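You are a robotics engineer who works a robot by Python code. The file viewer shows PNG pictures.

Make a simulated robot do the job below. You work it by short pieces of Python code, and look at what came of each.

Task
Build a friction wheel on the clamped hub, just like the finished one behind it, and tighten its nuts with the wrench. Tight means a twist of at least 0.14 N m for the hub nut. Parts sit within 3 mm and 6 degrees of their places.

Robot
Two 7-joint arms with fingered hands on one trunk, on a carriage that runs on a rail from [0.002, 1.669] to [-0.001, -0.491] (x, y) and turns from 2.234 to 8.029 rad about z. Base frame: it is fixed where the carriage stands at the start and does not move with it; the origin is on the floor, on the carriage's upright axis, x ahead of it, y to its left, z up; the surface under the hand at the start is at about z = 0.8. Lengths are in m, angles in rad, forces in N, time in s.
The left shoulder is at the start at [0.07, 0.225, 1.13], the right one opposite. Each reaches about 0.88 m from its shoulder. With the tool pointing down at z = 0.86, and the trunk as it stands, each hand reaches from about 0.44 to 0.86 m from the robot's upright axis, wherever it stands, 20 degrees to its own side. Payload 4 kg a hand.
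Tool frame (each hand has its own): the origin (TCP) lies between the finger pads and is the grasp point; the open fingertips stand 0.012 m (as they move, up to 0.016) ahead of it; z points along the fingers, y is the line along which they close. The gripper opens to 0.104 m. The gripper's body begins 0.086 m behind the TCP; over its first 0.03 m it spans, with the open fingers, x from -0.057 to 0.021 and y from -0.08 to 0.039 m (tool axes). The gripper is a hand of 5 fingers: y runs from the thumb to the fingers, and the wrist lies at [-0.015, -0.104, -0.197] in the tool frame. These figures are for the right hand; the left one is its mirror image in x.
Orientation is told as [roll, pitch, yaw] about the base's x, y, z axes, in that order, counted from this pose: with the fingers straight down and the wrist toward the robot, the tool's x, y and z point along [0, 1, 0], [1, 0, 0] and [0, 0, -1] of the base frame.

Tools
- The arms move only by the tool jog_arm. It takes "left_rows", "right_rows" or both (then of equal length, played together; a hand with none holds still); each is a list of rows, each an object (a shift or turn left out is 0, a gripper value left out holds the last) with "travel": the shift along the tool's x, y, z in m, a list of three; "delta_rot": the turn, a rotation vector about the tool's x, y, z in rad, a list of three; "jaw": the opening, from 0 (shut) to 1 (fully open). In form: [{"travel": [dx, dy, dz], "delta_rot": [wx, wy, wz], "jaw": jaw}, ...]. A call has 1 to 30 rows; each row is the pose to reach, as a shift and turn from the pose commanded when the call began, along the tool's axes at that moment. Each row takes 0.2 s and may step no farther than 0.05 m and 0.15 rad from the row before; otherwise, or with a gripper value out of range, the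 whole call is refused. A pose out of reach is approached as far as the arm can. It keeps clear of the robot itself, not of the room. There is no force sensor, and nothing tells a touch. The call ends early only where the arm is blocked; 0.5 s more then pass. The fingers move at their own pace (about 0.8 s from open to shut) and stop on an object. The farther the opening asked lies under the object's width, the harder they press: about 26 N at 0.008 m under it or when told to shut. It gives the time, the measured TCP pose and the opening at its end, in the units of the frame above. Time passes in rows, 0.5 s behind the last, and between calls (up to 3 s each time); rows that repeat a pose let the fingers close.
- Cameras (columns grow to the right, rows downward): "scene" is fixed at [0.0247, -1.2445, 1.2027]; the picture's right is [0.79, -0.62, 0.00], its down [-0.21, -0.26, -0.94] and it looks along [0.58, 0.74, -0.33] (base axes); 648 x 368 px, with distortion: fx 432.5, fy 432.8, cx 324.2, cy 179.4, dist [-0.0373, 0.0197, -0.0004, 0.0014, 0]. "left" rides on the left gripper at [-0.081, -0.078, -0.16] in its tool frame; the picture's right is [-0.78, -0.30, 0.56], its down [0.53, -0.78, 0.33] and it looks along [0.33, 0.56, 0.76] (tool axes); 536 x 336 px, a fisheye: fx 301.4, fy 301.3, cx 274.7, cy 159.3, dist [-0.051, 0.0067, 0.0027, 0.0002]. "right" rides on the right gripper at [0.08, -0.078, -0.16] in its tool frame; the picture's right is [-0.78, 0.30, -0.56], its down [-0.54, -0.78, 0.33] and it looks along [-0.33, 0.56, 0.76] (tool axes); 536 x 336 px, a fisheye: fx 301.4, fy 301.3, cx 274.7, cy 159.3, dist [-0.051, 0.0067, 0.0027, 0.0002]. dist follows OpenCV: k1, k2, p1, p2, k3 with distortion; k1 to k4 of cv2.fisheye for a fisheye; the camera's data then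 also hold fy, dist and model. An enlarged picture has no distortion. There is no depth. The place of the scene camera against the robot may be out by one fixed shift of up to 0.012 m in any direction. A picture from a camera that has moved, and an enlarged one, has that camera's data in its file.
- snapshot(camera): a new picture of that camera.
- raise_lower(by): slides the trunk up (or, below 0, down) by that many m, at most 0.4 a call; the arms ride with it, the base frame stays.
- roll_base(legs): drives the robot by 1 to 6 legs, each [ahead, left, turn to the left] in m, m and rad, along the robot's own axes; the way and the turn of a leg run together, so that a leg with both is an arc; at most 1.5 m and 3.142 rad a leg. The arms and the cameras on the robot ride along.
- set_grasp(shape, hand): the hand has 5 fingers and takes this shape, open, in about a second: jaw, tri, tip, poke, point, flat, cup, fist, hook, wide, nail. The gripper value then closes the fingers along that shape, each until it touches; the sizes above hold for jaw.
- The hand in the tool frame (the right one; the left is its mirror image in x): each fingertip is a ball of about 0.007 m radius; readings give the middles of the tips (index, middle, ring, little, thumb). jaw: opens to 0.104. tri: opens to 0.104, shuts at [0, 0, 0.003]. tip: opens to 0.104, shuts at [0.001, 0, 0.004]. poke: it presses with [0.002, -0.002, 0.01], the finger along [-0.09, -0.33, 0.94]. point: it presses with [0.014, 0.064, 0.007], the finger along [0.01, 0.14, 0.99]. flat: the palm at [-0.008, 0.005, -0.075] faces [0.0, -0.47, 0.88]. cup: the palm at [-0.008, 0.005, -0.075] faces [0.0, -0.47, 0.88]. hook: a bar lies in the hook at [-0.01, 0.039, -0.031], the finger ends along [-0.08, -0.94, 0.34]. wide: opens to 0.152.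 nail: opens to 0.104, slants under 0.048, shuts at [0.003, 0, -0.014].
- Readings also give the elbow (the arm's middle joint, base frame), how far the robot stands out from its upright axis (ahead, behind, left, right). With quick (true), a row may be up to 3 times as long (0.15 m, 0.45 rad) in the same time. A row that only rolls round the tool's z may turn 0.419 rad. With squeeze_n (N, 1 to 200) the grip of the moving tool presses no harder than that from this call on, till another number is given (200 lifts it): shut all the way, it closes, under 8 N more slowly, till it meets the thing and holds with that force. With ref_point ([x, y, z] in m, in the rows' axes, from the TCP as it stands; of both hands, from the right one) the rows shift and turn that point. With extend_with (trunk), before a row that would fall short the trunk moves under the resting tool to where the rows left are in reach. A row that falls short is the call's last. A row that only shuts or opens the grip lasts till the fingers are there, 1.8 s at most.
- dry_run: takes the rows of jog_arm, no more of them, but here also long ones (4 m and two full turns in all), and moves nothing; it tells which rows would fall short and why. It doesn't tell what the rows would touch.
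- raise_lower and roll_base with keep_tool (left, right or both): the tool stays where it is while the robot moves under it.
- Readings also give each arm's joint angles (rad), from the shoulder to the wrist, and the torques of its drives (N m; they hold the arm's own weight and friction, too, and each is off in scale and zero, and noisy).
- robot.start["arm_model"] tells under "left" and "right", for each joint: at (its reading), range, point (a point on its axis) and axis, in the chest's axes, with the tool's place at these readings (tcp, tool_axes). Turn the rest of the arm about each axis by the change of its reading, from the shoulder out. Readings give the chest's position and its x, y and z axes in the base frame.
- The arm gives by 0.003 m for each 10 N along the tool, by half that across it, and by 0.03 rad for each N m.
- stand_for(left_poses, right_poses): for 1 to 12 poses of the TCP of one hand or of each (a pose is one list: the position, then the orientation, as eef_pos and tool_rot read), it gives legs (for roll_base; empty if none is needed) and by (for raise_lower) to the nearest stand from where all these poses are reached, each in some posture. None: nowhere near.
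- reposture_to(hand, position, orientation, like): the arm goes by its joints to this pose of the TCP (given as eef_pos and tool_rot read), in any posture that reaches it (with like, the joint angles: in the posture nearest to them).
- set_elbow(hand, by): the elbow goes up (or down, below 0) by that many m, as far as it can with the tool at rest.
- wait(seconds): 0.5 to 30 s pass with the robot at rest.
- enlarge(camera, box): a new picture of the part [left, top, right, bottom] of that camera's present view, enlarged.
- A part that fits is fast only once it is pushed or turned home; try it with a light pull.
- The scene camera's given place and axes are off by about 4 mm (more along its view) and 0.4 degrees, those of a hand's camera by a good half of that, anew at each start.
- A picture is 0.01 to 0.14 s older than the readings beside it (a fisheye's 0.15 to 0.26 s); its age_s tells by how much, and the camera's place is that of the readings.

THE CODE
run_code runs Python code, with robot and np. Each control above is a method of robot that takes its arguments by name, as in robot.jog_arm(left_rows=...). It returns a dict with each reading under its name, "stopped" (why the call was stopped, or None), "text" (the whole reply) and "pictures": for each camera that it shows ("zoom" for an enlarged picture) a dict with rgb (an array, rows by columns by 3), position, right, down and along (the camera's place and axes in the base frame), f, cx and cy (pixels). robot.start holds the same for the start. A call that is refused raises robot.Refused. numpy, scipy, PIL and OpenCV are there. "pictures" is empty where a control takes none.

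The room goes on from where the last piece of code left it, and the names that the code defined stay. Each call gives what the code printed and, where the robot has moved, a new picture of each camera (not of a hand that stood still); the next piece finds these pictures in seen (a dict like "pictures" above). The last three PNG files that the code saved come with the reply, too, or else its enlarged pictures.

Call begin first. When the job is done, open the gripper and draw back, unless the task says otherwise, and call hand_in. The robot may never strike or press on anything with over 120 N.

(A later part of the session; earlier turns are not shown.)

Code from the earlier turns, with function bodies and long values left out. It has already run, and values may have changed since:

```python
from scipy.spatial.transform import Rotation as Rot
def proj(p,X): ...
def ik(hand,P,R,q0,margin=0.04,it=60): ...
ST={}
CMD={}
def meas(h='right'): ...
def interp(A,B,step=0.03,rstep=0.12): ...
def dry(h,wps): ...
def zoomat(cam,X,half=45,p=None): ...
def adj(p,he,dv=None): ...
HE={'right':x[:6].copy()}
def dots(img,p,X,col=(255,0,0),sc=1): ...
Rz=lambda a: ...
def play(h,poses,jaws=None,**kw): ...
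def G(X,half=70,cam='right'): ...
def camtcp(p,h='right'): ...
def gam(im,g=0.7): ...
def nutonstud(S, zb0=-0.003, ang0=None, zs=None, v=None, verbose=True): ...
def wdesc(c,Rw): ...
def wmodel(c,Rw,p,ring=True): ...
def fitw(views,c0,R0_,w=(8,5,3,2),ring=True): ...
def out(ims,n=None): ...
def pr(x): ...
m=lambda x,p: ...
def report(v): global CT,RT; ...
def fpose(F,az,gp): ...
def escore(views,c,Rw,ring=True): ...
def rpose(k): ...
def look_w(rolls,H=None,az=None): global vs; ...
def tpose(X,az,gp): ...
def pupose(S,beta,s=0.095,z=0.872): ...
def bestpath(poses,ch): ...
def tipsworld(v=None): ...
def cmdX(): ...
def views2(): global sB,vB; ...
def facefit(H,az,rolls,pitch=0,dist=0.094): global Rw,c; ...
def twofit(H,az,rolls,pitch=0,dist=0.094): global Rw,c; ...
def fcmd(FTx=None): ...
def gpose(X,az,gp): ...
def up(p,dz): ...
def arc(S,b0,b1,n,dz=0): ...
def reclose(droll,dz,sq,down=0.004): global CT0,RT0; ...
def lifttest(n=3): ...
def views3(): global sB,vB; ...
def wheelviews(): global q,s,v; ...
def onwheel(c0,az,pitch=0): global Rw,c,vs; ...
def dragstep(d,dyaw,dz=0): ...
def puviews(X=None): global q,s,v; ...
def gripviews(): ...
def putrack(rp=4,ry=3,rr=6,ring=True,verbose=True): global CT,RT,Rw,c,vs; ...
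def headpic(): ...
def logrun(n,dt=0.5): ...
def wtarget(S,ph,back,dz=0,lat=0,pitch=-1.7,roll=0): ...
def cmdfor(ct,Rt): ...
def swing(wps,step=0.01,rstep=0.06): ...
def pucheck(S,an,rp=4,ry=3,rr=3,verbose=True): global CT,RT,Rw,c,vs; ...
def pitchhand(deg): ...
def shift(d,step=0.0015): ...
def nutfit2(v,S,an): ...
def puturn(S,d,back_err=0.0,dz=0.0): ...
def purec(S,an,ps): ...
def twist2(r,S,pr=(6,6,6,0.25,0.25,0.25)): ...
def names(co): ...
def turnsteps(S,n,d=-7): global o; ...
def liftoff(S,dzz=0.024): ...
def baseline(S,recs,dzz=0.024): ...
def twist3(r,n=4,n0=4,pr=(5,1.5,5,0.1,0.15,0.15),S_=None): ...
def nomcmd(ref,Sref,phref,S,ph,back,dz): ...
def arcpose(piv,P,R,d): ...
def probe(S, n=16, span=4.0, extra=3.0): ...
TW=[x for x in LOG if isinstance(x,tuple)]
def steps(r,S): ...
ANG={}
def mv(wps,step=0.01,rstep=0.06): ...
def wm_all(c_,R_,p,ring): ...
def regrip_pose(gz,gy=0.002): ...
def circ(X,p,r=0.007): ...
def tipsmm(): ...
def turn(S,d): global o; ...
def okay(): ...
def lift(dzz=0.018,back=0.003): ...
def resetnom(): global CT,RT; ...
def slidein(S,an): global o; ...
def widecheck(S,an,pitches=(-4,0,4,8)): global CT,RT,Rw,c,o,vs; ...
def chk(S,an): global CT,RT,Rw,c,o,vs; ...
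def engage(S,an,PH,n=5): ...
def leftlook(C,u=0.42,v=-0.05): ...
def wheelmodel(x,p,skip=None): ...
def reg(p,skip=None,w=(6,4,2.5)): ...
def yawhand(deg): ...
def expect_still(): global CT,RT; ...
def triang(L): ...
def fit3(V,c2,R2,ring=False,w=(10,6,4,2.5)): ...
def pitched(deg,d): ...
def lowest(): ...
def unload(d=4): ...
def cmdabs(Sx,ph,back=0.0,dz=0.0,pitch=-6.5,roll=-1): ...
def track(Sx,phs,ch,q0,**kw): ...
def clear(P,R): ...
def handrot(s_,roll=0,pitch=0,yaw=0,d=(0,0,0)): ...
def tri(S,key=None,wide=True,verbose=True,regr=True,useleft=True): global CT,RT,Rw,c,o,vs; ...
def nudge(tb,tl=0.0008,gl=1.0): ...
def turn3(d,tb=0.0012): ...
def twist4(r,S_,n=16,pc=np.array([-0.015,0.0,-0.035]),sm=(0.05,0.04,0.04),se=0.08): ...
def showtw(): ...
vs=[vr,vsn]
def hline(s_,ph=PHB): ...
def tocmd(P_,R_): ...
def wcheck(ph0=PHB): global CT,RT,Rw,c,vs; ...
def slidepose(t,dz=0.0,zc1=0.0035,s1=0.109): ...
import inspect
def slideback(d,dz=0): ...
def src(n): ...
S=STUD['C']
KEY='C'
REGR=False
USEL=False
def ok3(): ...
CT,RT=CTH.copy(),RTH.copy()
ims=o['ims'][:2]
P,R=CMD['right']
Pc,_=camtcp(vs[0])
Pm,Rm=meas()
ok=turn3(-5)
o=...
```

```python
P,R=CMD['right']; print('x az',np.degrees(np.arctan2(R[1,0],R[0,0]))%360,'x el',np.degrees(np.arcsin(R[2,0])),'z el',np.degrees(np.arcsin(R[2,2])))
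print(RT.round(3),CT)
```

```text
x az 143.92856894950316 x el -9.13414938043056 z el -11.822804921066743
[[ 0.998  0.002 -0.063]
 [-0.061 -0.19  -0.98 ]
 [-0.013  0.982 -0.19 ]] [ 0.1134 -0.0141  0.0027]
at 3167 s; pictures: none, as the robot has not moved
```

```python
RT0=Rot.from_rotvec([0,0,np.radians(3)]).as_matrix()@Rot.from_rotvec([0,np.radians(1),0]).as_matrix()@Rot.from_rotvec([np.radians(101),0,0]).as_matrix()
print(RT0.round(3))
GP=np.array([-0.0045,-0.002,0.003])
def gposeW(g,ph,pitch=0,roll=0):
    Rw_=Rz(np.radians(ph))@Rot.from_rotvec([0,-np.radians(pitch),0]).as_matrix()@Rot.from_rotvec([np.radians(roll),0,0]).as_matrix()
    R_=Rw_@RT0.T; return np.array(g)-R_@GP,R_
P,R=CMD['right']; Pc,Rc=camtcp(vs[0]); OFF=P-Pc; print('OFF',OFF, 'grip',Pc+Rc@GP)
WAY=[((0.583,-0.793,0.893),149,-2,-2),((0.583,-0.793,0.935),149,0,-2),((0.578,-0.80,0.938),180,0,-4),((0.565,-0.81,0.938),210,0,-6),((0.55,-0.82,0.938),240,0,-8),((0.537,-0.825,0.932),270,0,-12),((0.537,-0.825,0.875),270,2,-25),((0.537,-0.825,0.845),270,3,-45),((0.537,-0.825,0.8235),270,3,-45)]
ch=(np.array(ST['chest position']),np.array(ST['chest axes']).T); q=np.array(ST['right_joint angles']); prev=(Pc,Rc)
for w_ in WAY:
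    t_=gposeW(*w_); mn=dict(wheel=999,ped=999,model=999,low=9)
    for P_,R_ in interp(prev,t_,0.01,0.05):
        q,ok=ik('right',ch[1].T@(P_-ch[0]),ch[1].T@R_,q,it=100); cl=clear(P_,R_); mn={k:min(mn[k],float(cl[k])) for k in mn}
    prev=t_; print(w_,ok,q.round(2),mn, 'tips',(t_[0]+np.array(ST['right_fingertips'])[:5]@t_[1].T)[:,2].round(4))
print(dry('right',[(gposeW(*w_)[0]+OFF,gposeW(*w_)[1]) for w_ in WAY]))
print(meas('left')[0],ST['left_elbow'],ST['right_elbow'])
```

```text
[[ 0.998  0.027  0.048]
 [ 0.052 -0.19  -0.98 ]
 [-0.017  0.981 -0.191]]
OFF [ 0.0038  0.0022 -0.0023] grip [ 0.5853 -0.7913  0.881 ]
((0.583, -0.793, 0.893), 149, -2, -2) True [ 0.77  0.6  -0.96  0.77  0.67 -1.77 -0.58] {'wheel': 51.0, 'ped': 139.0, 'model': 14.0, 'low': 0.854} tips [0.8871 0.8852 0.9109 0.9124 0.8971]
((0.583, -0.793, 0.935), 149, 0, -2) True [ 0.78  0.67 -0.94  0.92  0.71 -1.89 -0.58] {'wheel': 51.0, 'ped': 144.0, 'model': 29.0, 'low': 0.875} tips [0.9295 0.9271 0.9522 0.9533 0.9393]
((0.578, -0.8, 0.938), 180, 0, -4) True [ 0.65  0.87 -1.04  1.42  0.64 -1.79 -0.76] {'wheel': 47.0, 'ped': 161.0, 'model': 61.0, 'low': 0.908} tips [0.9325 0.9301 0.9575 0.9588 0.9423]
((0.565, -0.81, 0.938), 210, 0, -6) True [ 0.54  1.11 -1.15  1.79  0.5  -1.55 -0.95] {'wheel': 47.0, 'ped': 164.0, 'model': 79.0, 'low': 0.913} tips [0.9325 0.9302 0.9599 0.9613 0.9422]
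((0.55, -0.82, 0.938), 240, 0, -8) True [ 0.43  1.36 -1.25  2.    0.31 -1.15 -1.16] {'wheel': 46.0, 'ped': 181.0, 'model': 110.0, 'low': 0.915} tips [0.9325 0.9302 0.9621 0.9638 0.9422]
((0.537, -0.825, 0.932), 270, 0, -12) True [ 0.35  1.57 -1.34  2.    0.16 -0.64 -1.44] {'wheel': 45.0, 'ped': 234.0, 'model': 142.0, 'low': 0.91} tips [0.9266 0.9244 0.9606 0.9626 0.9362]
((0.537, -0.825, 0.875), 270, 2, -25) True [ 0.42  1.44 -1.33  1.83  0.65 -0.67 -1.9 ] {'wheel': 21.0, 'ped': 259.0, 'model': 125.0, 'low': 0.858} tips [0.8704 0.8681 0.9163 0.9191 0.8791]
((0.537, -0.825, 0.845), 270, 3, -45) True [ 0.56  1.31 -1.32  1.59  1.23 -0.94 -2.44] {'wheel': 20.0, 'ped': 257.0, 'model': 123.0, 'low': 0.837} tips [0.8416 0.8399 0.9022 0.9062 0.8483]
((0.537, -0.825, 0.8235), 270, 3, -45) True [ 0.54  1.26 -1.33  1.53  1.22 -0.91 -2.45] {'wheel': 21.0, 'ped': 257.0, 'model': 124.0, 'low': 0.815} tips [0.8201 0.8184 0.8807 0.8847 0.8268]
every row is in reach
right fingertips at the last pose, as now bent (base frame): [[0.532, -0.842, 0.824], [0.529, -0.824, 0.822], [0.499, -0.805, 0.884], [0.496, -0.793, 0.888], [0.539, -0.832, 0.83]]
[ 0.4887 -0.3855  1.1714] [0.249, -0.0796, 1.2491] [0.4107, -0.747, 1.1677]
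at 3167 s; pictures: scene
```

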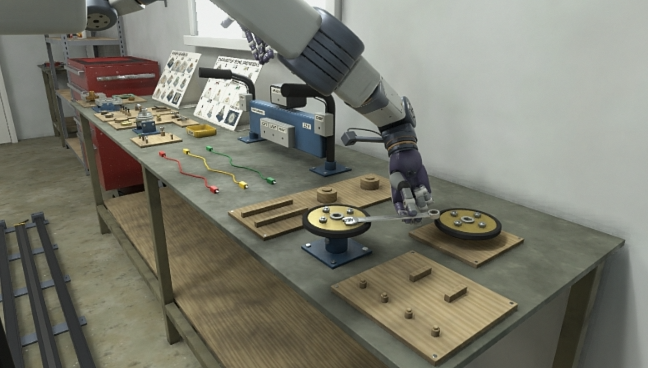

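```python
def wcmd(w_): t_=gposeW(*w_); return t_[0]+OFF,t_[1]
unload(6)
mv([wcmd(((0.585,-0.781,0.893),149,-1,-2))],step=0.003,rstep=0.03) if False else None
P,R=CMD['right']; P1,R1=pitchhand(9.0); mv([(P1+[0,0,0.008],R1),(P1+[0,0,0.045],R1)],step=0.006,rstep=0.035)
c,Rw=wtarget(S,150,0.003,0.035,pitch=-6,roll=-2); expect_still()
o=tri(S,KEY,wide=True,regr=REGR,useleft=USEL); print(tipsmm())
z_,a_,im=nutonstud(S)
Pc,Rc=camtcp(vs[0]); print('grip',Pc+Rc@GP,CMD['right'][0]-Pc)
out(o['ims'][:2]+gripviews()+[im],3)
```

```text
back -0.0 lat 0.3 z 43.6 (low 44.0) phi 153.7 pitch -3.0 roll -4.0 sc [2.7  2.93] grip [-2.4  2.1 -6.1] yaw 4.6 hp -2.4 dsn [ 0.1 -0.1  0. ] rsh [-1.1 -1.2  1.6]
[[9.3, 5.6, 4.4], [-13.2, 4.2, 2.4], [0.5, -5.9, 2.0]]
nut bottom -9.06 mm, angle 13.9, lateral -0.09, score 2.31
grip [ 0.5914 -0.7822  0.9242] [ 0.0045  0.0037 -0.0014]
at 3171 s; pictures: scene, right, p203.png
```

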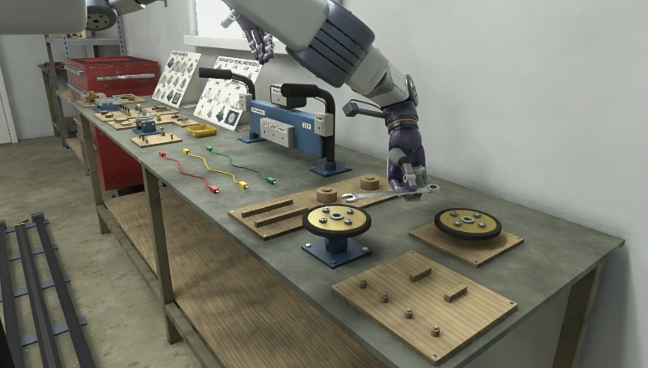

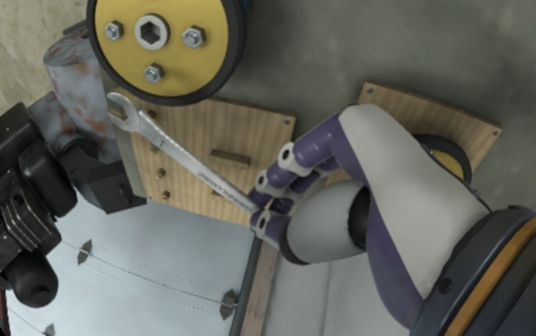

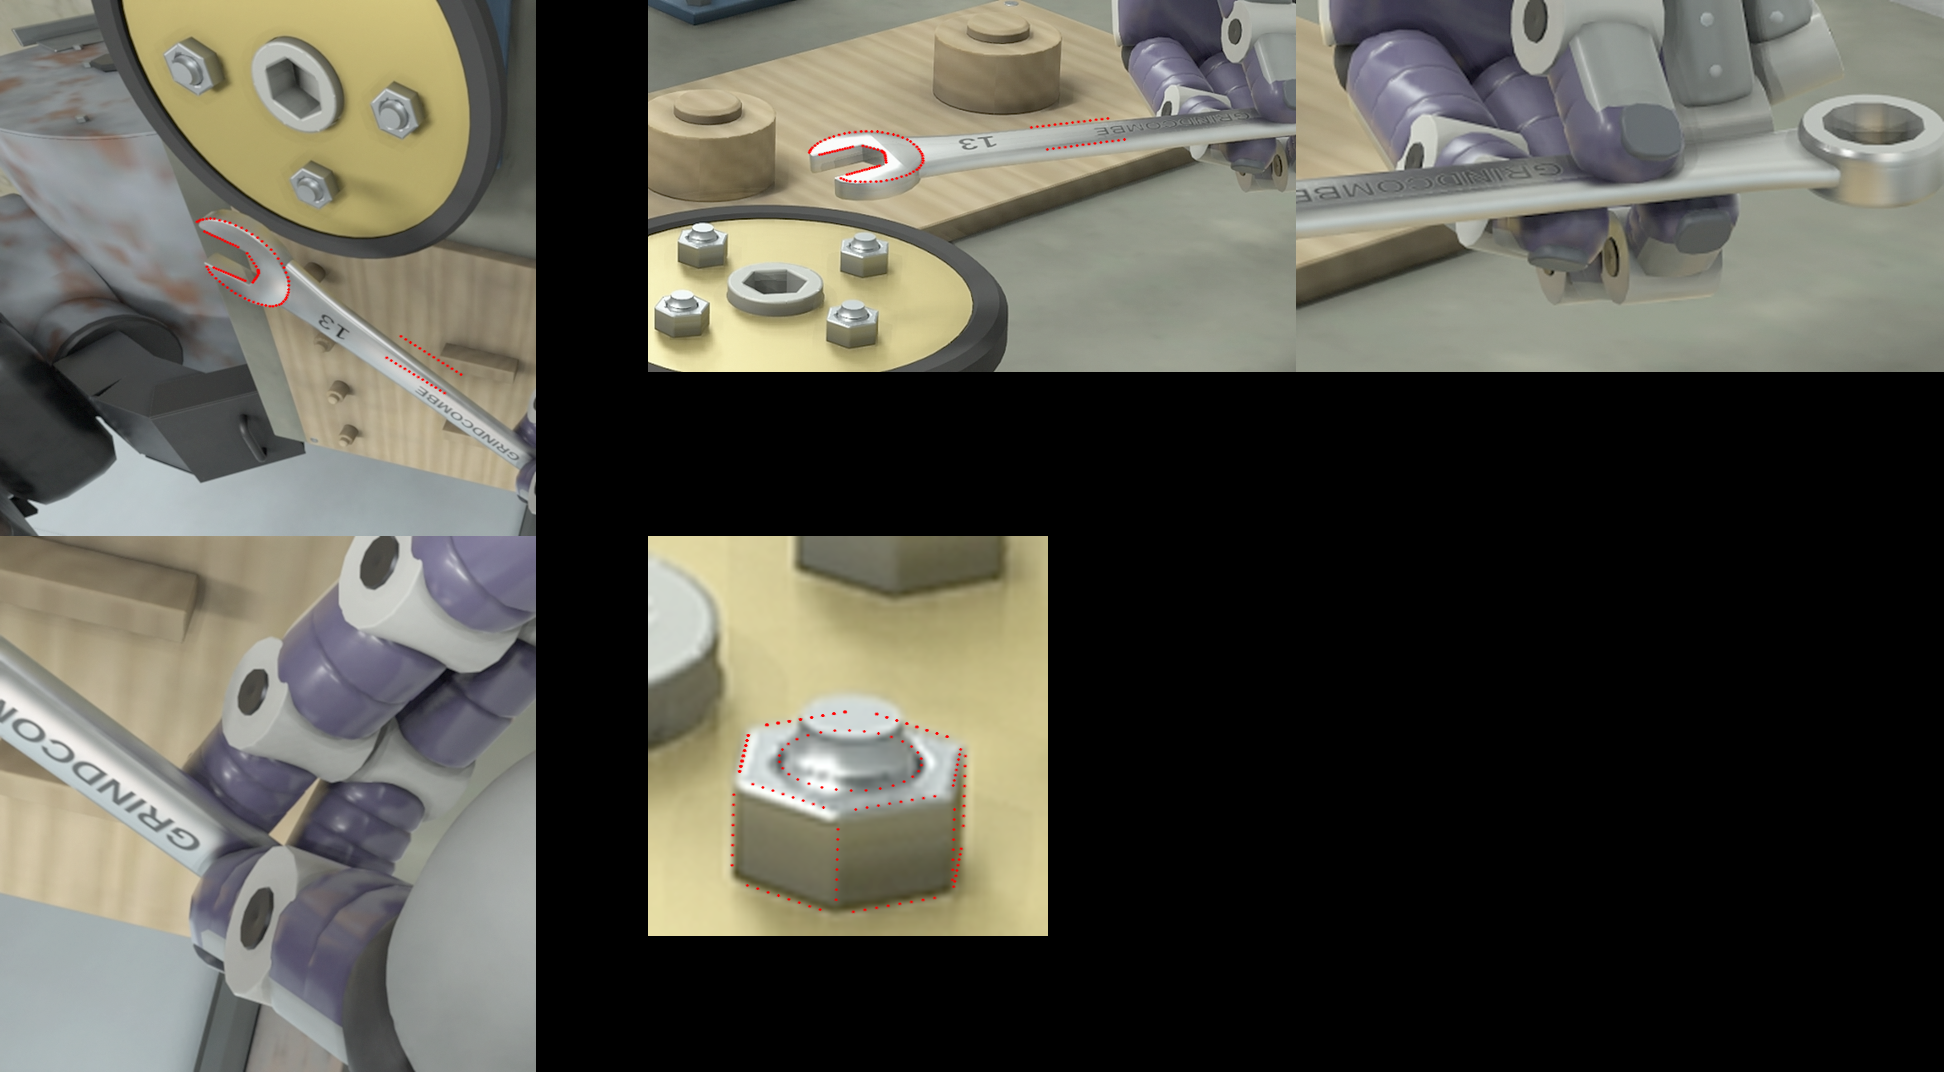

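```python
ANG['C']=13.9
mv([wcmd(w_) for w_ in [((0.584,-0.792,0.936),163,0,-3)]+WAY[2:7]],step=0.012,rstep=0.105)
print(tipsmm(),ST['right_joint angles'])
def bviews():
    P,R=meas(); g=P+R@np.array([0.04,0,0])
    return [gam(zoomat('scene',g,75)['rgb']),gam(G(P+R@np.array([0.055,0,0]),110)['rgb'])]+gripviews()
out(bviews(),2)
```

```text
[[5.5, -6.0, -1.3], [-5.5, 9.5, 5.5], [-12.8, 1.8, -1.7]] [0.4, 1.447, -1.3, 1.834, 0.672, -0.682, -1.925]
at 3176 s; pictures: scene, right, p204.png
```

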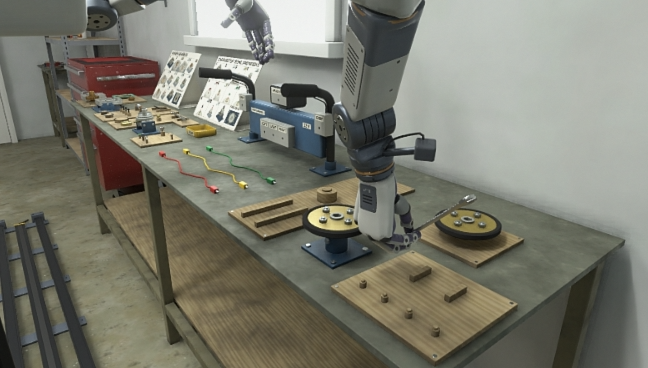

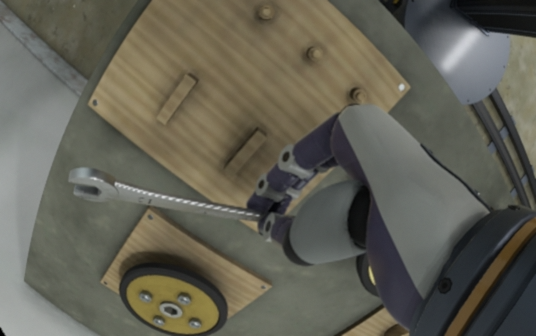

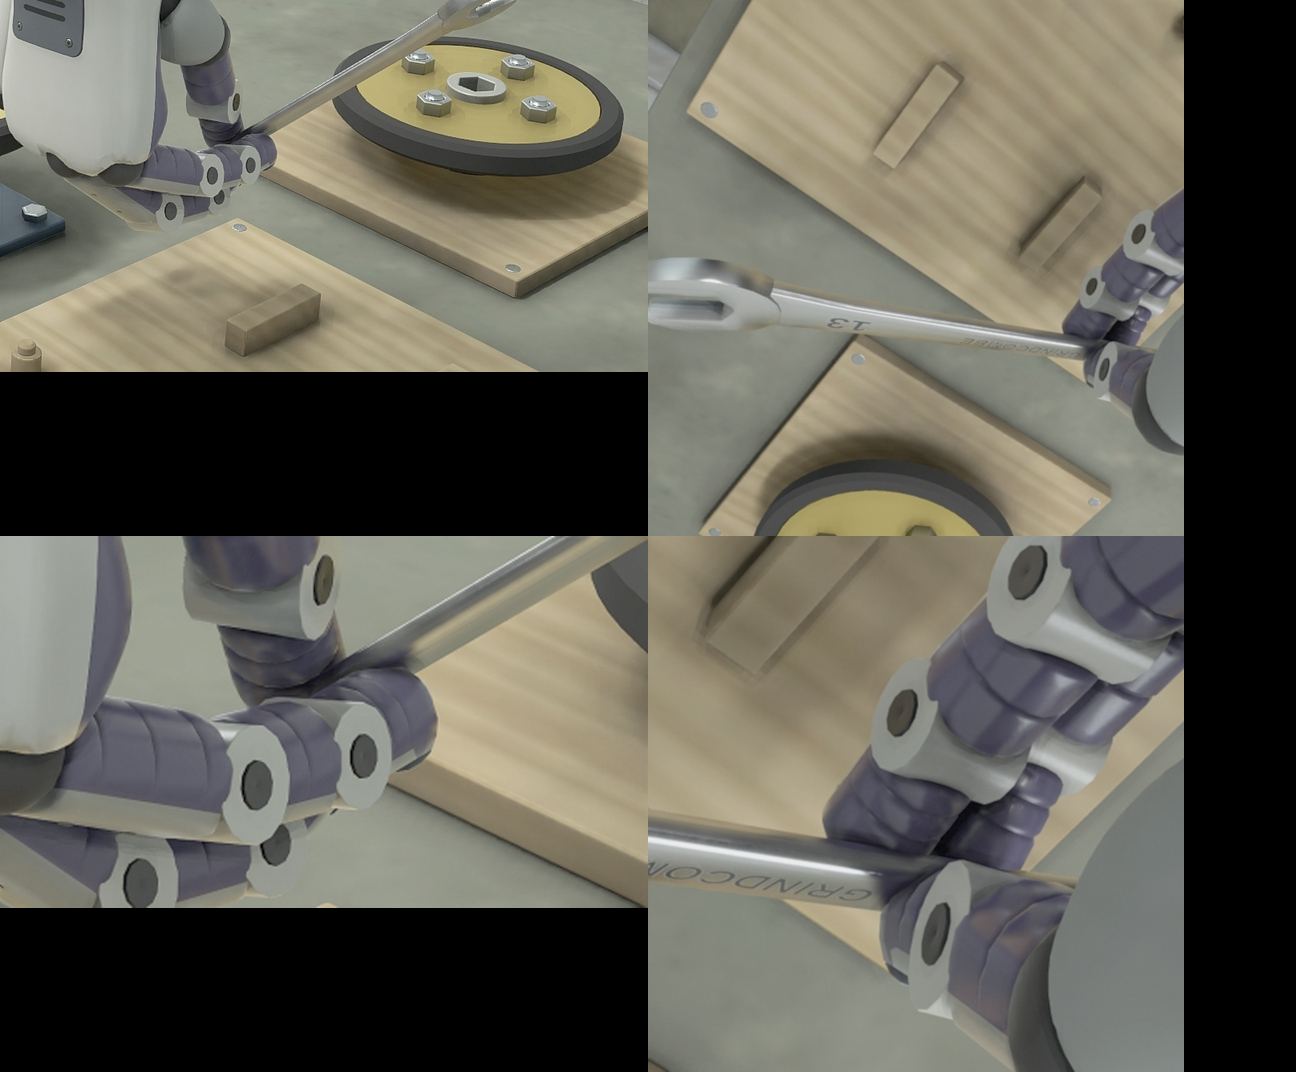

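```python
P,R=meas(); sB=adj(zoomat('scene',P+R@np.array([0.04,-0.03,0]),80),HE['scene']); vB=G(P+R@np.array([0.055,-0.03,0]),120)
print(sB['age_s'],vB['age_s'])
Pc,Rc=camtcp(vB); print(Pc,P,CMD['right'][0]-OFF)
out([gam(sB['rgb']),gam(vB['rgb']),gam(zoomat('left',P,70)['rgb'])],3)
```

```text
0.075 0.214
[ 0.5343 -0.8315  0.8758] [ 0.5336 -0.8315  0.8786] [ 0.5336 -0.8296  0.8755]
at 3176 s; pictures: p205.png
```

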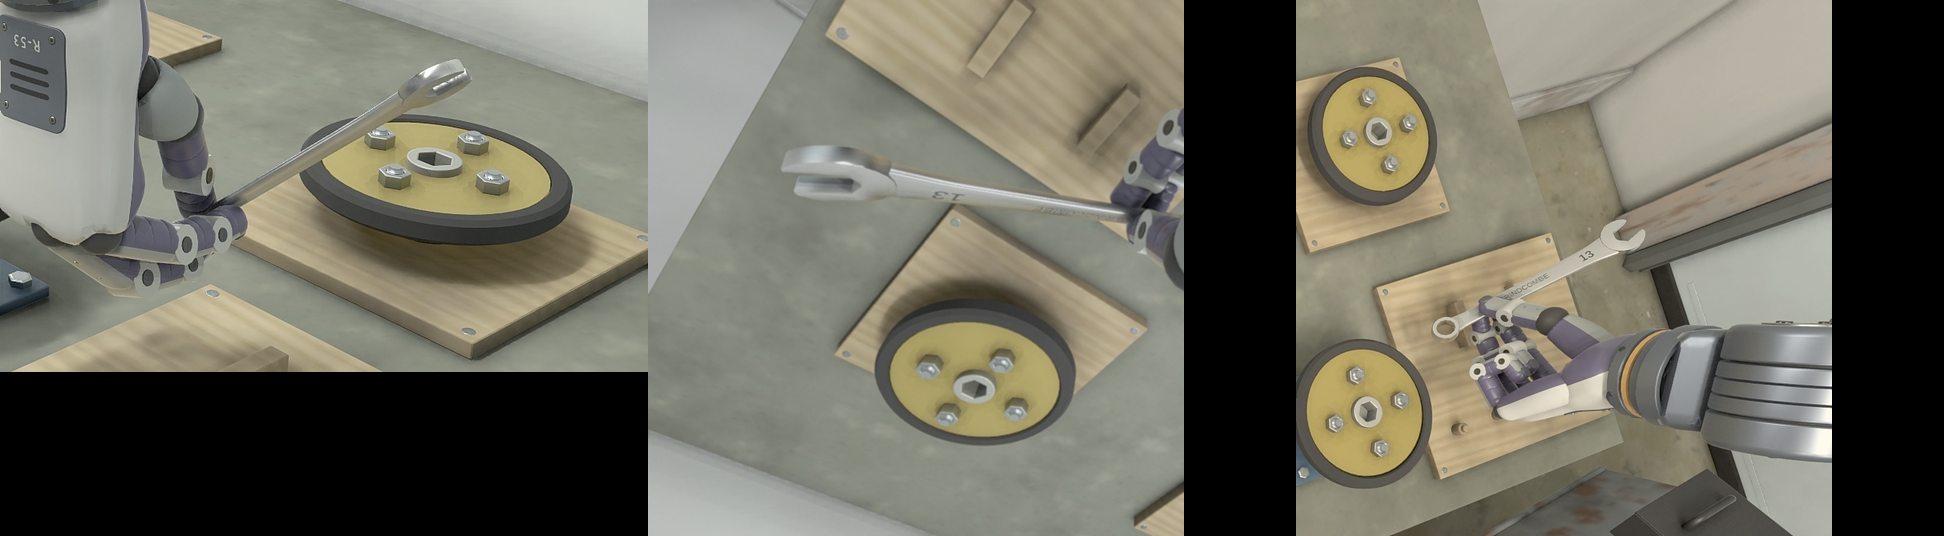

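```python
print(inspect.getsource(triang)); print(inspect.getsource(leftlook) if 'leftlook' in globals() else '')
lB=zoomat('left',P+R@np.array([0.03,-0.03,0]),45); print(lB['age_s'])
out([gam(lB['rgb']),gam(zoomat('left',P,20)['rgb'])],2)
```

```text
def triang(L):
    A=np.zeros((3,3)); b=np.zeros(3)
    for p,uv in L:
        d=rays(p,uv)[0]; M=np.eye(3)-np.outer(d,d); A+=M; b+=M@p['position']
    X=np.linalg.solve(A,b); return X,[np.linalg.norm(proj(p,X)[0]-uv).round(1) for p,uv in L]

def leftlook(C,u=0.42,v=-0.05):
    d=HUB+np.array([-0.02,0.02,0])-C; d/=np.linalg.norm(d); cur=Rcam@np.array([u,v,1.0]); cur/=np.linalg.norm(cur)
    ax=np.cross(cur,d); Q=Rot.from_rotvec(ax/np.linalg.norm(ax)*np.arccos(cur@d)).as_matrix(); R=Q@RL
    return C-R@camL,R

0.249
at 3176 s; pictures: p206.png
```

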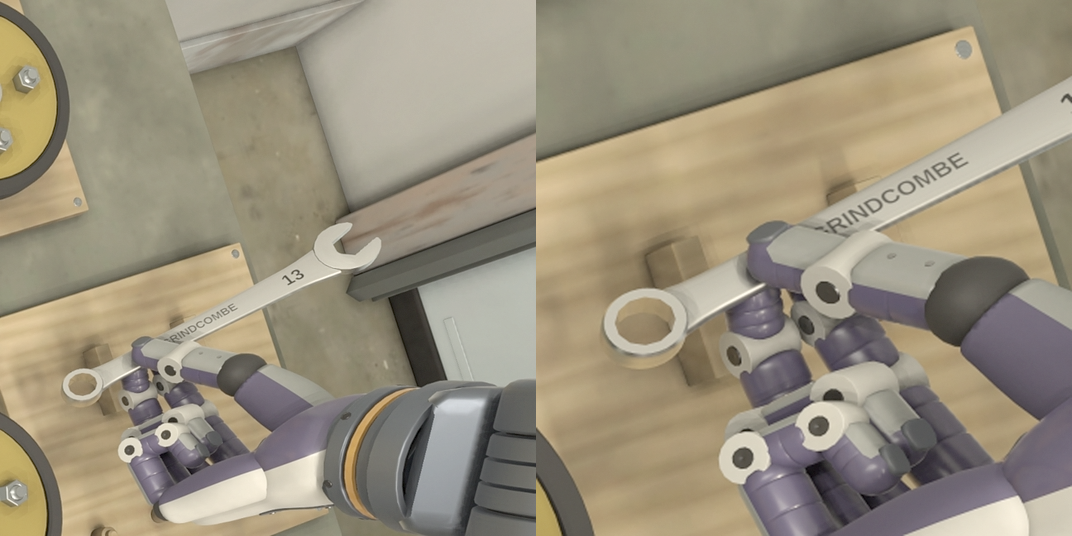

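```python
X1,e1=triang([(vB,np.array([190.,182.])),(lB,np.array([352.,247.]))]); print(X1,e1,proj(sB,X1))
X2,e2=triang([(sB,np.array([447.,74.])),(lB,np.array([352.,247.]))]); print(X2,e2,proj(vB,X2))
g=Pc+Rc@np.array([-0.004,0.0,0.002])
for X in (X1,X2):
    d=(X-g)/np.linalg.norm(X-g); print(np.linalg.norm(X-g),'az',np.degrees(np.arctan2(d[1],d[0]))%360,'el',np.degrees(np.arcsin(d[2])),'in tool',(Rc.T@d).round(2))
d=(X1-g)/np.linalg.norm(X1-g); best_=None
for rl in (-40,-25,-10,5):
    R0_=Rz(np.arctan2(d[1],d[0]))@Rot.from_rotvec([0,-np.arcsin(d[2]),0]).as_matrix()@Rot.from_rotvec([np.radians(rl),0,0]).as_matrix()
    c1,R1,ims,dd=fitw([vB,lB],X1,R0_,w=(12,8,5,3,2)); sc_=escore([vB,lB],c1,R1,True); print(wdesc(c1,R1),dd,np.round(sc_,2))
    if best_ is None or sum(sc_)>best_[0]: best_=(sum(sc_),c1,R1,ims)
_,c,Rw,ims=best_; report(vB)
out(ims+[dots(gam(sB['rgb']),sB,wmodel(c,Rw,sB,True)[0])],3)
```

```text
[ 0.5591 -0.9274  0.9273] [np.float64(1.4), np.float64(0.7)] [[471.1143 169.6261]]
[ 0.5619 -0.9049  0.9522] [np.float64(20.1), np.float64(17.7)] [[208.0002 292.1318]]
0.11541219554764348 az 283.13111929491754 el 27.319099107014228 in tool [ 0.9  -0.42 -0.1 ]
0.11283913836493874 az 288.69405314000187 el 43.688840628932496 in tool [ 0.74 -0.64 -0.22]
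c [ 0.5618 -0.9291  0.9259] yaw -79.7 pitch(head up) 26.5 roll(+Y up) -24.9 -0.0004916404570776685 [4.67 5.16]
c [ 0.5612 -0.9285  0.9255] yaw -78.9 pitch(head up) 32.8 roll(+Y up) -23.0 -0.0015966115951220133 [3.93 4.45]
c [ 0.561  -0.9282  0.9254] yaw -78.8 pitch(head up) 33.4 roll(+Y up) -22.6 -0.0018605884114129235 [3.93 4.3 ]
c [ 0.5603 -0.9289  0.9237] yaw -78.6 pitch(head up) 32.6 roll(+Y up) -9.5 -0.003533864561307939 [3.16 3.97]
c [ 0.5618 -0.9291  0.9259] yaw -79.7 pitch(head up) 26.5 roll(+Y up) -24.9 handle [ 0.5474 -0.8705  0.8943] 
 tips in wrench [[-105.2, -5.7, 2.1], [-122.1, -2.7, -8.6], [-124.9, -8.7, 2.4]] 0.0
at 3176 s; pictures: p207.png
```

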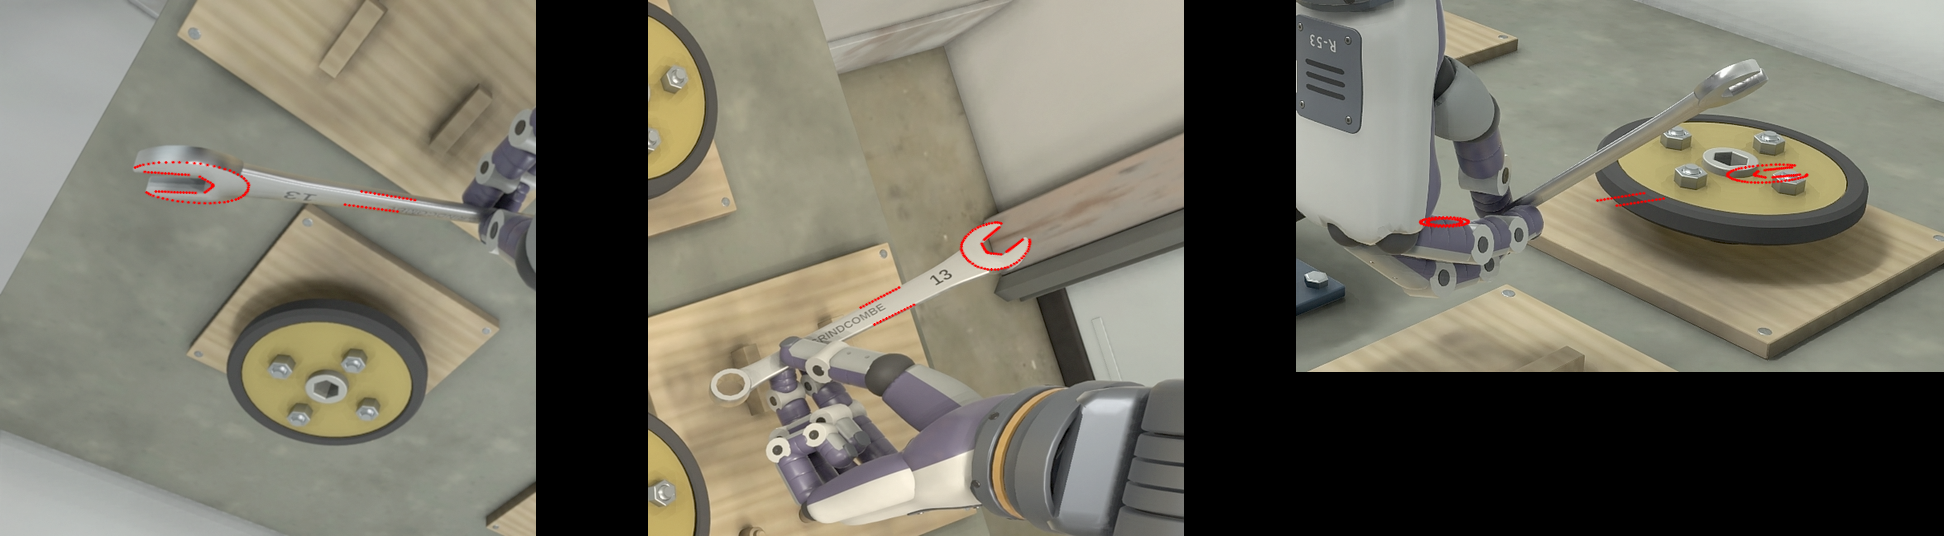

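```python
P,R=CMD['right']; play('right',[(P+[0,0,-0.012],R)])
print(tipsmm())
def tviews():
    global sB,vB,lB
    P,R=meas(); sB=adj(zoomat('scene',P+R@np.array([0.03,-0.03,0]),90),HE['scene']); vB=G(P+R@np.array([0.045,-0.03,0]),130); lB=zoomat('left',P+R@np.array([0.03,-0.03,0]),45)
    return [gam(sB['rgb']),gam(vB['rgb']),gam(lB['rgb'])]+gripviews()+[gam(zoomat('left',P,20)['rgb'])]
out(tviews(),3)
```

```text
[[4.1, -9.7, -1.6], [-6.5, 7.8, 5.4], [-14.6, 10.3, -6.5]]
at 3177 s; pictures: scene, right, p208.png
```

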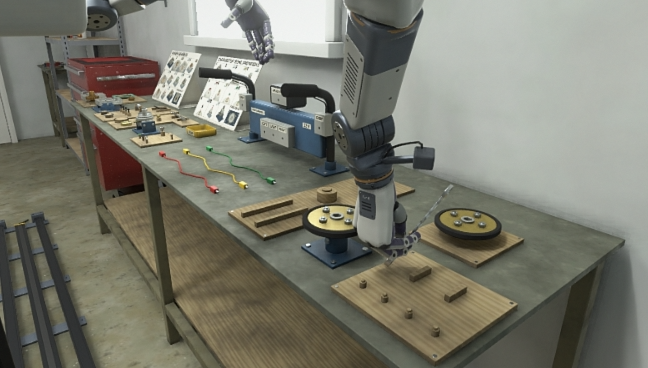

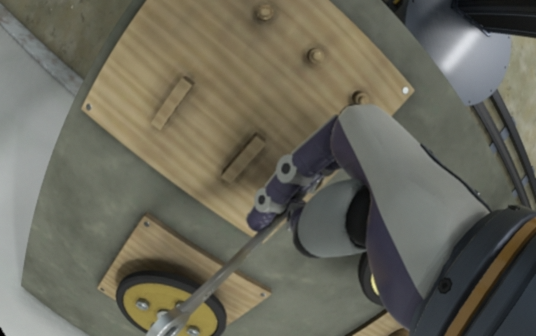

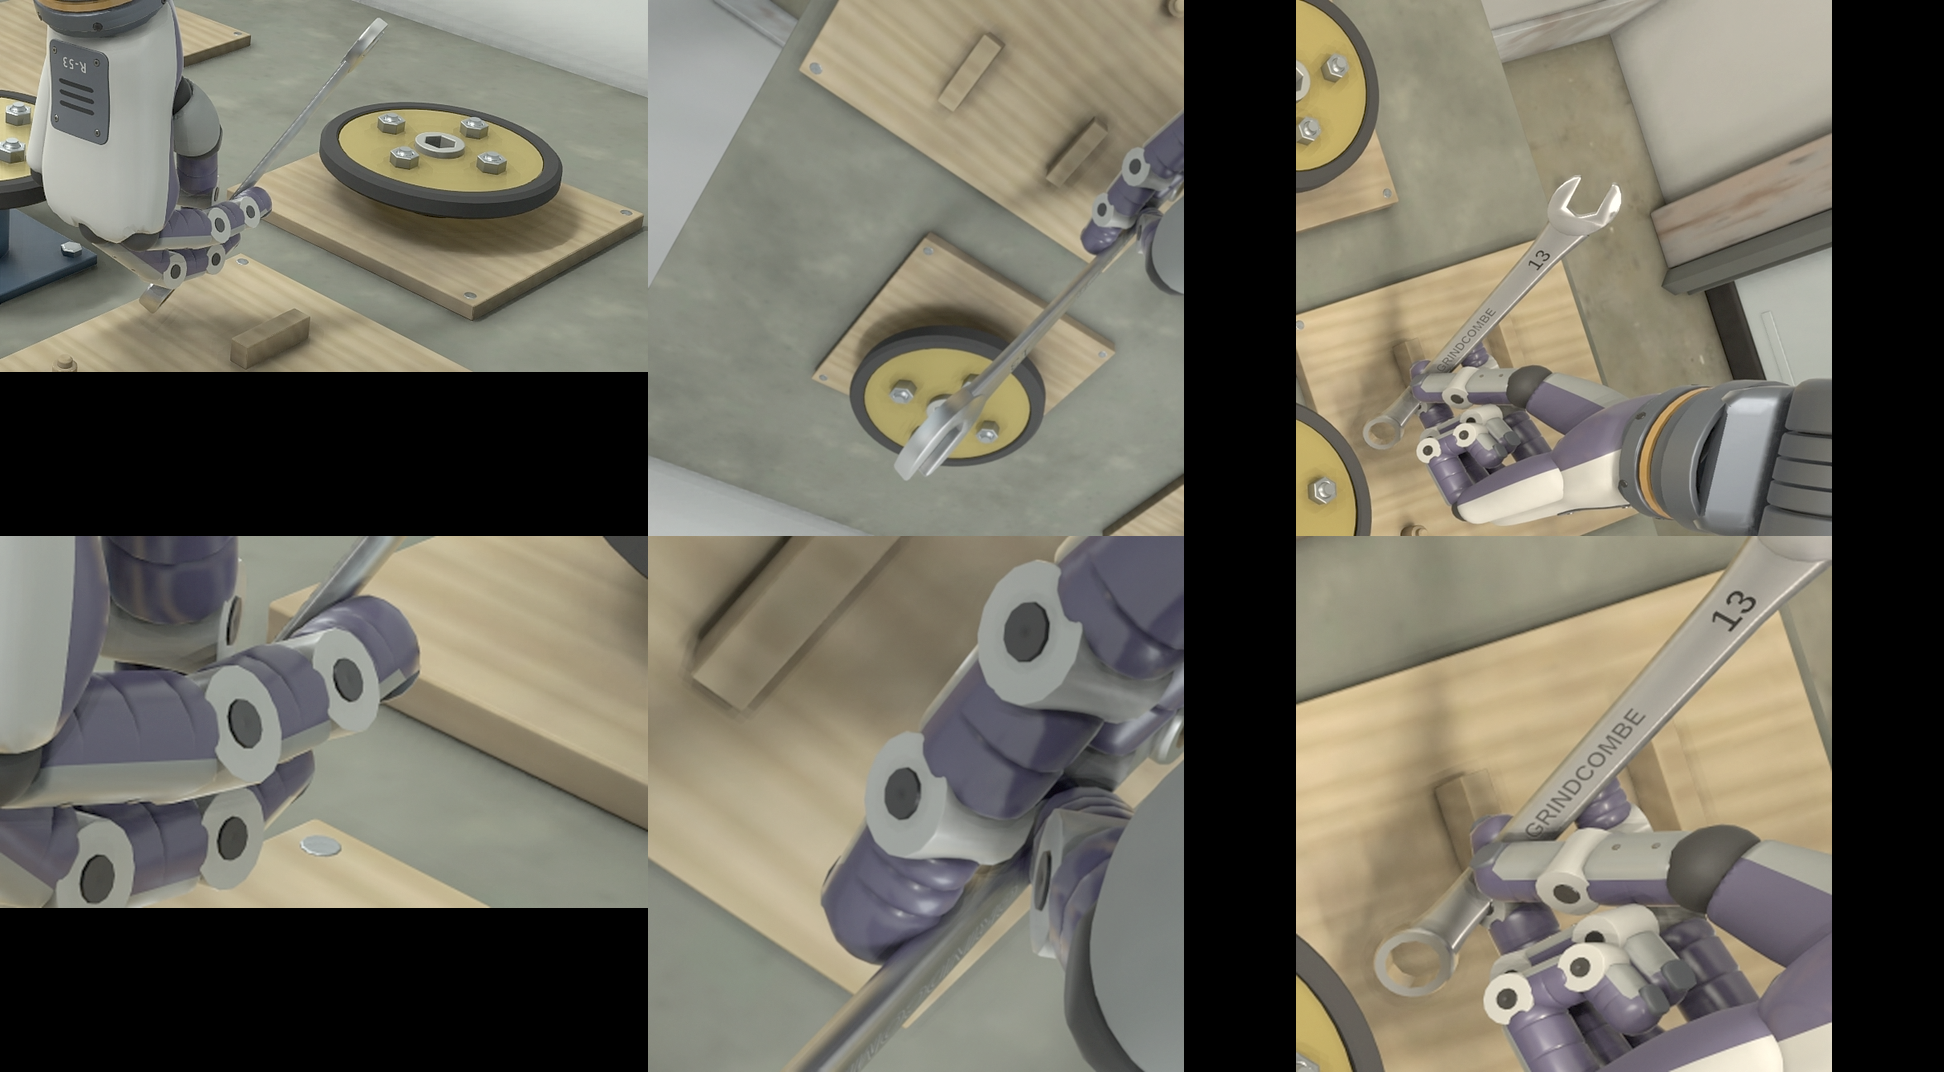

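```python
print(sB['age_s'],vB['age_s'],lB['age_s'])
X1,e1=triang([(vB,np.array([932.-648,450.])),(lB,np.array([1589.-1296,200.]))]); print(X1,e1,proj(sB,X1))
X3,e3=triang([(sB,np.array([156.,297.])),(lB,np.array([1383.-1296,432.]))]); print(X3,e3,np.linalg.norm(X1-X3))
d=(X1-X3)/np.linalg.norm(X1-X3); best_=None
for rl in (-50,-30,-10,10):
    R0_=Rz(np.arctan2(d[1],d[0]))@Rot.from_rotvec([0,-np.arcsin(d[2]),0]).as_matrix()@Rot.from_rotvec([np.radians(rl),0,0]).as_matrix()
    c1,R1,ims,dd=fitw([vB,lB],X1,R0_,w=(12,8,5,3,2)); sc_=escore([vB,lB],c1,R1,True); print(wdesc(c1,R1),dd,np.round(sc_,2))
    if best_ is None or sum(sc_)>best_[0]: best_=(sum(sc_),c1,R1,ims)
_,c,Rw,ims=best_; report(vB); print(Rw.round(3),RT.round(3),CT)
out(ims+[dots(gam(sB['rgb']),sB,wmodel(c,Rw,sB,True)[0])],3)
```

```text
0.107 0.212 0.247
[ 0.5879 -0.8594  0.9491] [np.float64(4.0), np.float64(2.3)] [[383.6241  39.3671]]
[ 0.5055 -0.8104  0.8246] [np.float64(5.1), np.float64(4.1)] 0.15717571785082796
c [ 0.6131 -0.8701  0.9877] yaw -32.2 pitch(head up) 54.6 roll(+Y up) -24.8 0.04487165464240689 [1.22 1.86]
c [ 0.5869 -0.8567  0.9469] yaw -33.8 pitch(head up) 52.6 roll(+Y up) -18.9 -0.00394693642257531 [4.44 3.83]
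c [ 0.5858 -0.8573  0.9444] yaw -32.8 pitch(head up) 53.3 roll(+Y up) -14.4 -0.005680597378342853 [3.78 3.55]
c [ 0.5859 -0.8572  0.9444] yaw -32.8 pitch(head up) 53.2 roll(+Y up) -14.5 -0.00572616268277907 [3.78 3.56]
c [ 0.5869 -0.8567  0.9469] yaw -33.8 pitch(head up) 52.6 roll(+Y up) -18.9 handle [ 0.5513 -0.8373  0.8922] 
 tips in wrench [[-89.7, -4.9, -2.9], [-110.4, 1.3, -3.8], [-115.3, -5.8, 8.0]] 0.0
[[ 0.504  0.823 -0.262]
 [-0.338  0.467  0.817]
 [ 0.795 -0.323  0.514]] [[ 0.412 -0.455 -0.79 ]
 [-0.909 -0.265 -0.322]
 [-0.063  0.85  -0.522]] [ 0.033  -0.0951 -0.004 ]
at 3177 s; pictures: p209.png
```

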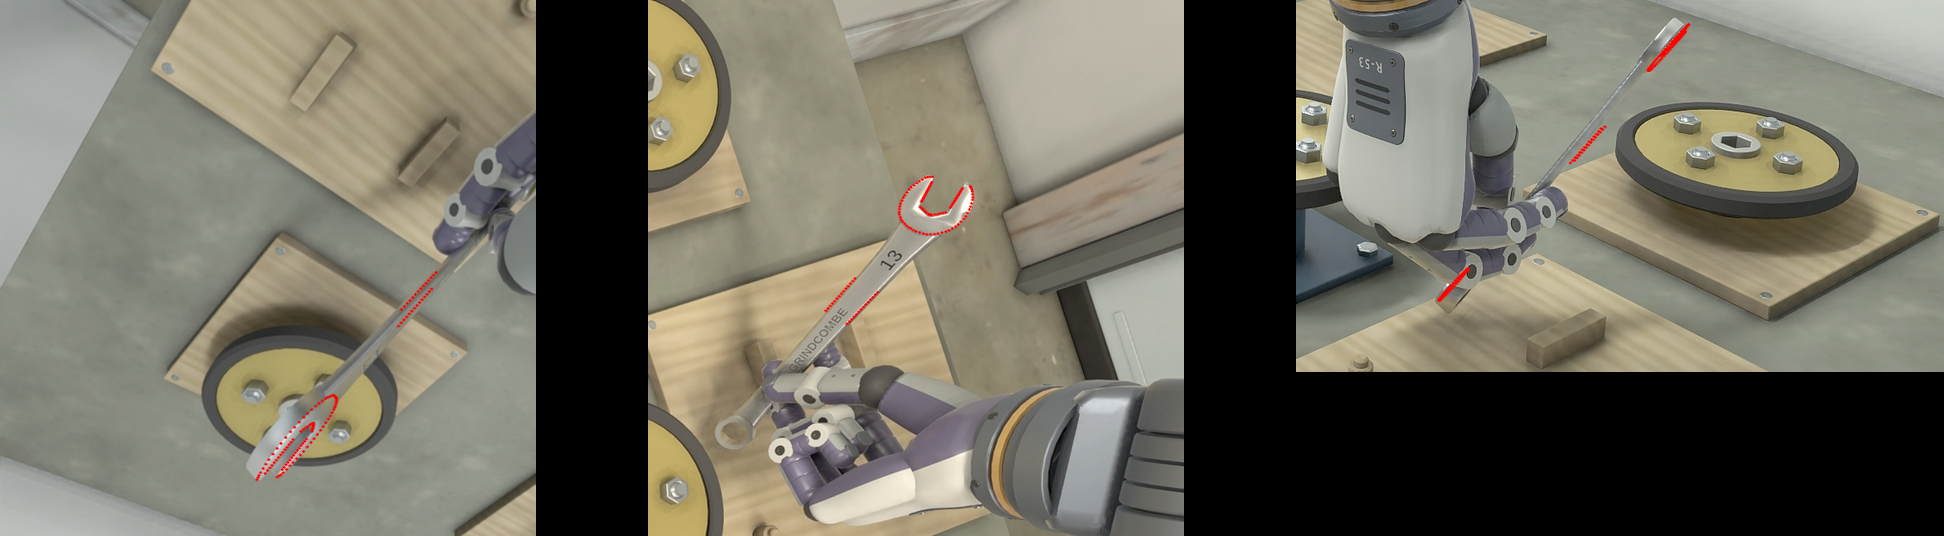

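```python
X1b,_=triang([(sB,np.array([369.,38.])),(lB,np.array([1589.-1296,200.]))]); print(X1b)
Pc,Rc=camtcp(vB); OFF=CMD['right'][0]-Pc; print('OFF',OFF)
RINGW=np.array([-0.152,-0.0026,-0.003]); HW=np.array([-0.11,-0.0026,-0.003])
def Rwof(ph,pitch,roll): return Rz(np.radians(ph))@Rot.from_rotvec([0,-np.radians(pitch),0]).as_matrix()@Rot.from_rotvec([np.radians(roll),0,0]).as_matrix()
def pathto(h1,Rw1,n,lift=0.004):
    # moves handle point s=110 to h1, wrench attitude to Rw1; keeps the ring above the board
    h0=c+Rw@HW; rv=Rot.from_matrix(Rw1@Rw.T).as_rotvec(); ps=[]
    for k in range(1,n+1):
        t=k/n; t=t*t*(3-2*t)*0.5+t*0.5; Rk=Rot.from_rotvec(rv*t).as_matrix()@Rw; h=h0+(h1-h0)*t+np.array([0,0,lift*np.sin(np.pi*t)])
        ck=h-Rk@HW; R_=Rk@RT.T; ps.append((ck-R_@CT,R_,ck,Rk))
    return ps
ps=pathto(np.array([0.537,-0.857,0.842]),Rwof(270,0,-48),18)
q=np.array(ST['right_joint angles']); tp=np.array(ST['right_fingertips'])
for P_,R_,ck,Rk in ps[::2]+ps[-1:]:
    q,ok=ik('right',ch[1].T@(P_-ch[0]),ch[1].T@R_,q,it=100)
    print(ok,q.round(2),'ring',(ck+Rk@RINGW).round(3),'head',ck.round(3),'tipz',(P_+tp@R_.T)[:,2].min().round(4),{k:float(v) for k,v in clear(P_,R_).items()})
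print(dry('right',[(p[0]+OFF,p[1]) for p in ps])[:300])
```

```text
[ 0.5863 -0.8552  0.9507]
OFF [ 0.0049  0.0039 -0.0048]
True [ 0.4   1.42 -1.31  1.79  0.71 -0.66 -1.93] ring [ 0.509 -0.809  0.826] head [ 0.588 -0.862  0.945] tipz 0.8558 {'wheel': 22.0, 'ped': 259.0, 'model': 126.0, 'low': 0.849}
True [ 0.42  1.43 -1.3   1.75  0.91 -0.64 -2.01] ring [ 0.509 -0.808  0.828] head [ 0.59  -0.875  0.938] tipz 0.8552 {'wheel': 21.0, 'ped': 257.0, 'model': 127.0, 'low': 0.849}
True [ 0.45  1.43 -1.29  1.69  1.18 -0.64 -2.13] ring [ 0.51  -0.807  0.831] head [ 0.59  -0.892  0.928] tipz 0.8542 {'wheel': 21.0, 'ped': 255.0, 'model': 130.0, 'low': 0.849}
True [ 0.47  1.42 -1.28  1.61  1.47 -0.66 -2.26] ring [ 0.513 -0.806  0.834] head [ 0.588 -0.91   0.916] tipz 0.8528 {'wheel': 27.0, 'ped': 255.0, 'model': 133.0, 'low': 0.85}
True [ 0.47  1.41 -1.26  1.51  1.76 -0.71 -2.38] ring [ 0.516 -0.806  0.837] head [ 0.582 -0.927  0.901] tipz 0.8507 {'wheel': 36.0, 'ped': 257.0, 'model': 136.0, 'low': 0.85}
True [ 0.46  1.38 -1.23  1.38  2.   -0.79 -2.47] ring [ 0.521 -0.807  0.839] head [ 0.574 -0.942  0.885] tipz 0.8479 {'wheel': 47.0, 'ped': 261.0, 'model': 128.0, 'low': 0.846}
True [ 0.45  1.34 -1.21  1.25  2.19 -0.89 -2.52] ring [ 0.526 -0.809  0.841] head [ 0.564 -0.953  0.869] tipz 0.8448 {'wheel': 59.0, 'ped': 267.0, 'model': 118.0, 'low': 0.842}
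True [ 0.44  1.3  -1.18  1.12  2.33 -0.99 -2.53] ring [ 0.531 -0.811  0.842] head [ 0.553 -0.961  0.856] tipz 0.8418 {'wheel': 71.0, 'ped': 273.0, 'model': 109.0, 'low': 0.839}
True [ 0.43  1.26 -1.17  1.02  2.42 -1.07 -2.53] ring [ 0.535 -0.814  0.842] head [ 0.544 -0.966  0.846] tipz 0.8394 {'wheel': 79.0, 'ped': 280.0, 'model': 102.0, 'low': 0.836}
True [ 0.43  1.24 -1.16  0.97  2.45 -1.1  -2.53] ring [ 0.537 -0.815  0.842] head [ 0.541 -0.967  0.842] tipz 0.8385 {'wheel': 83.0, 'ped': 282.0, 'model': 99.0, 'low': 0.835}
every row is in reach
right fingertips at the last pose, as now bent (base frame): [[0.531, -0.879, 0.845], [0.536, -0.857, 0.84], [0.545, -0.866, 0.913], [0.555, -0.861, 0.92], [0.54, -0.853, 0.852]]
at 3177 s; pictures: scene
```

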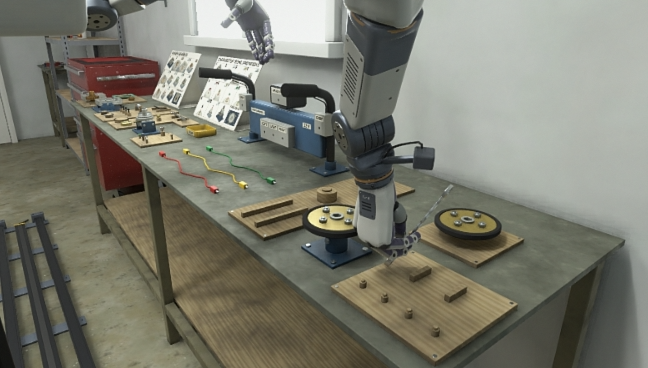

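```python
ps=pathto(np.array([0.537,-0.857,0.839]),Rwof(270,0,-48),16,lift=0.003)
play('right',[(p[0]+OFF,p[1]) for p in ps]); c,Rw=ps[-1][2],ps[-1][3]
print(tipsmm())
def tviews():
    global sB,vB,lB
    P,R=meas(); X=c+Rw@np.array([-0.07,0,0]); sB=adj(zoomat('scene',X,75),HE['scene']); vB=G(X,130); lB=zoomat('left',X,42)
    return [gam(sB['rgb']),gam(vB['rgb']),gam(lB['rgb'])]+gripviews()+[gam(zoomat('left',P,20)['rgb'])]
out(tviews(),3)
```

```text
[[4.1, -9.7, -1.6], [-5.2, 8.2, 5.9], [-15.3, 11.0, -5.3]]
at 3181 s; pictures: scene, right, p210.png
```

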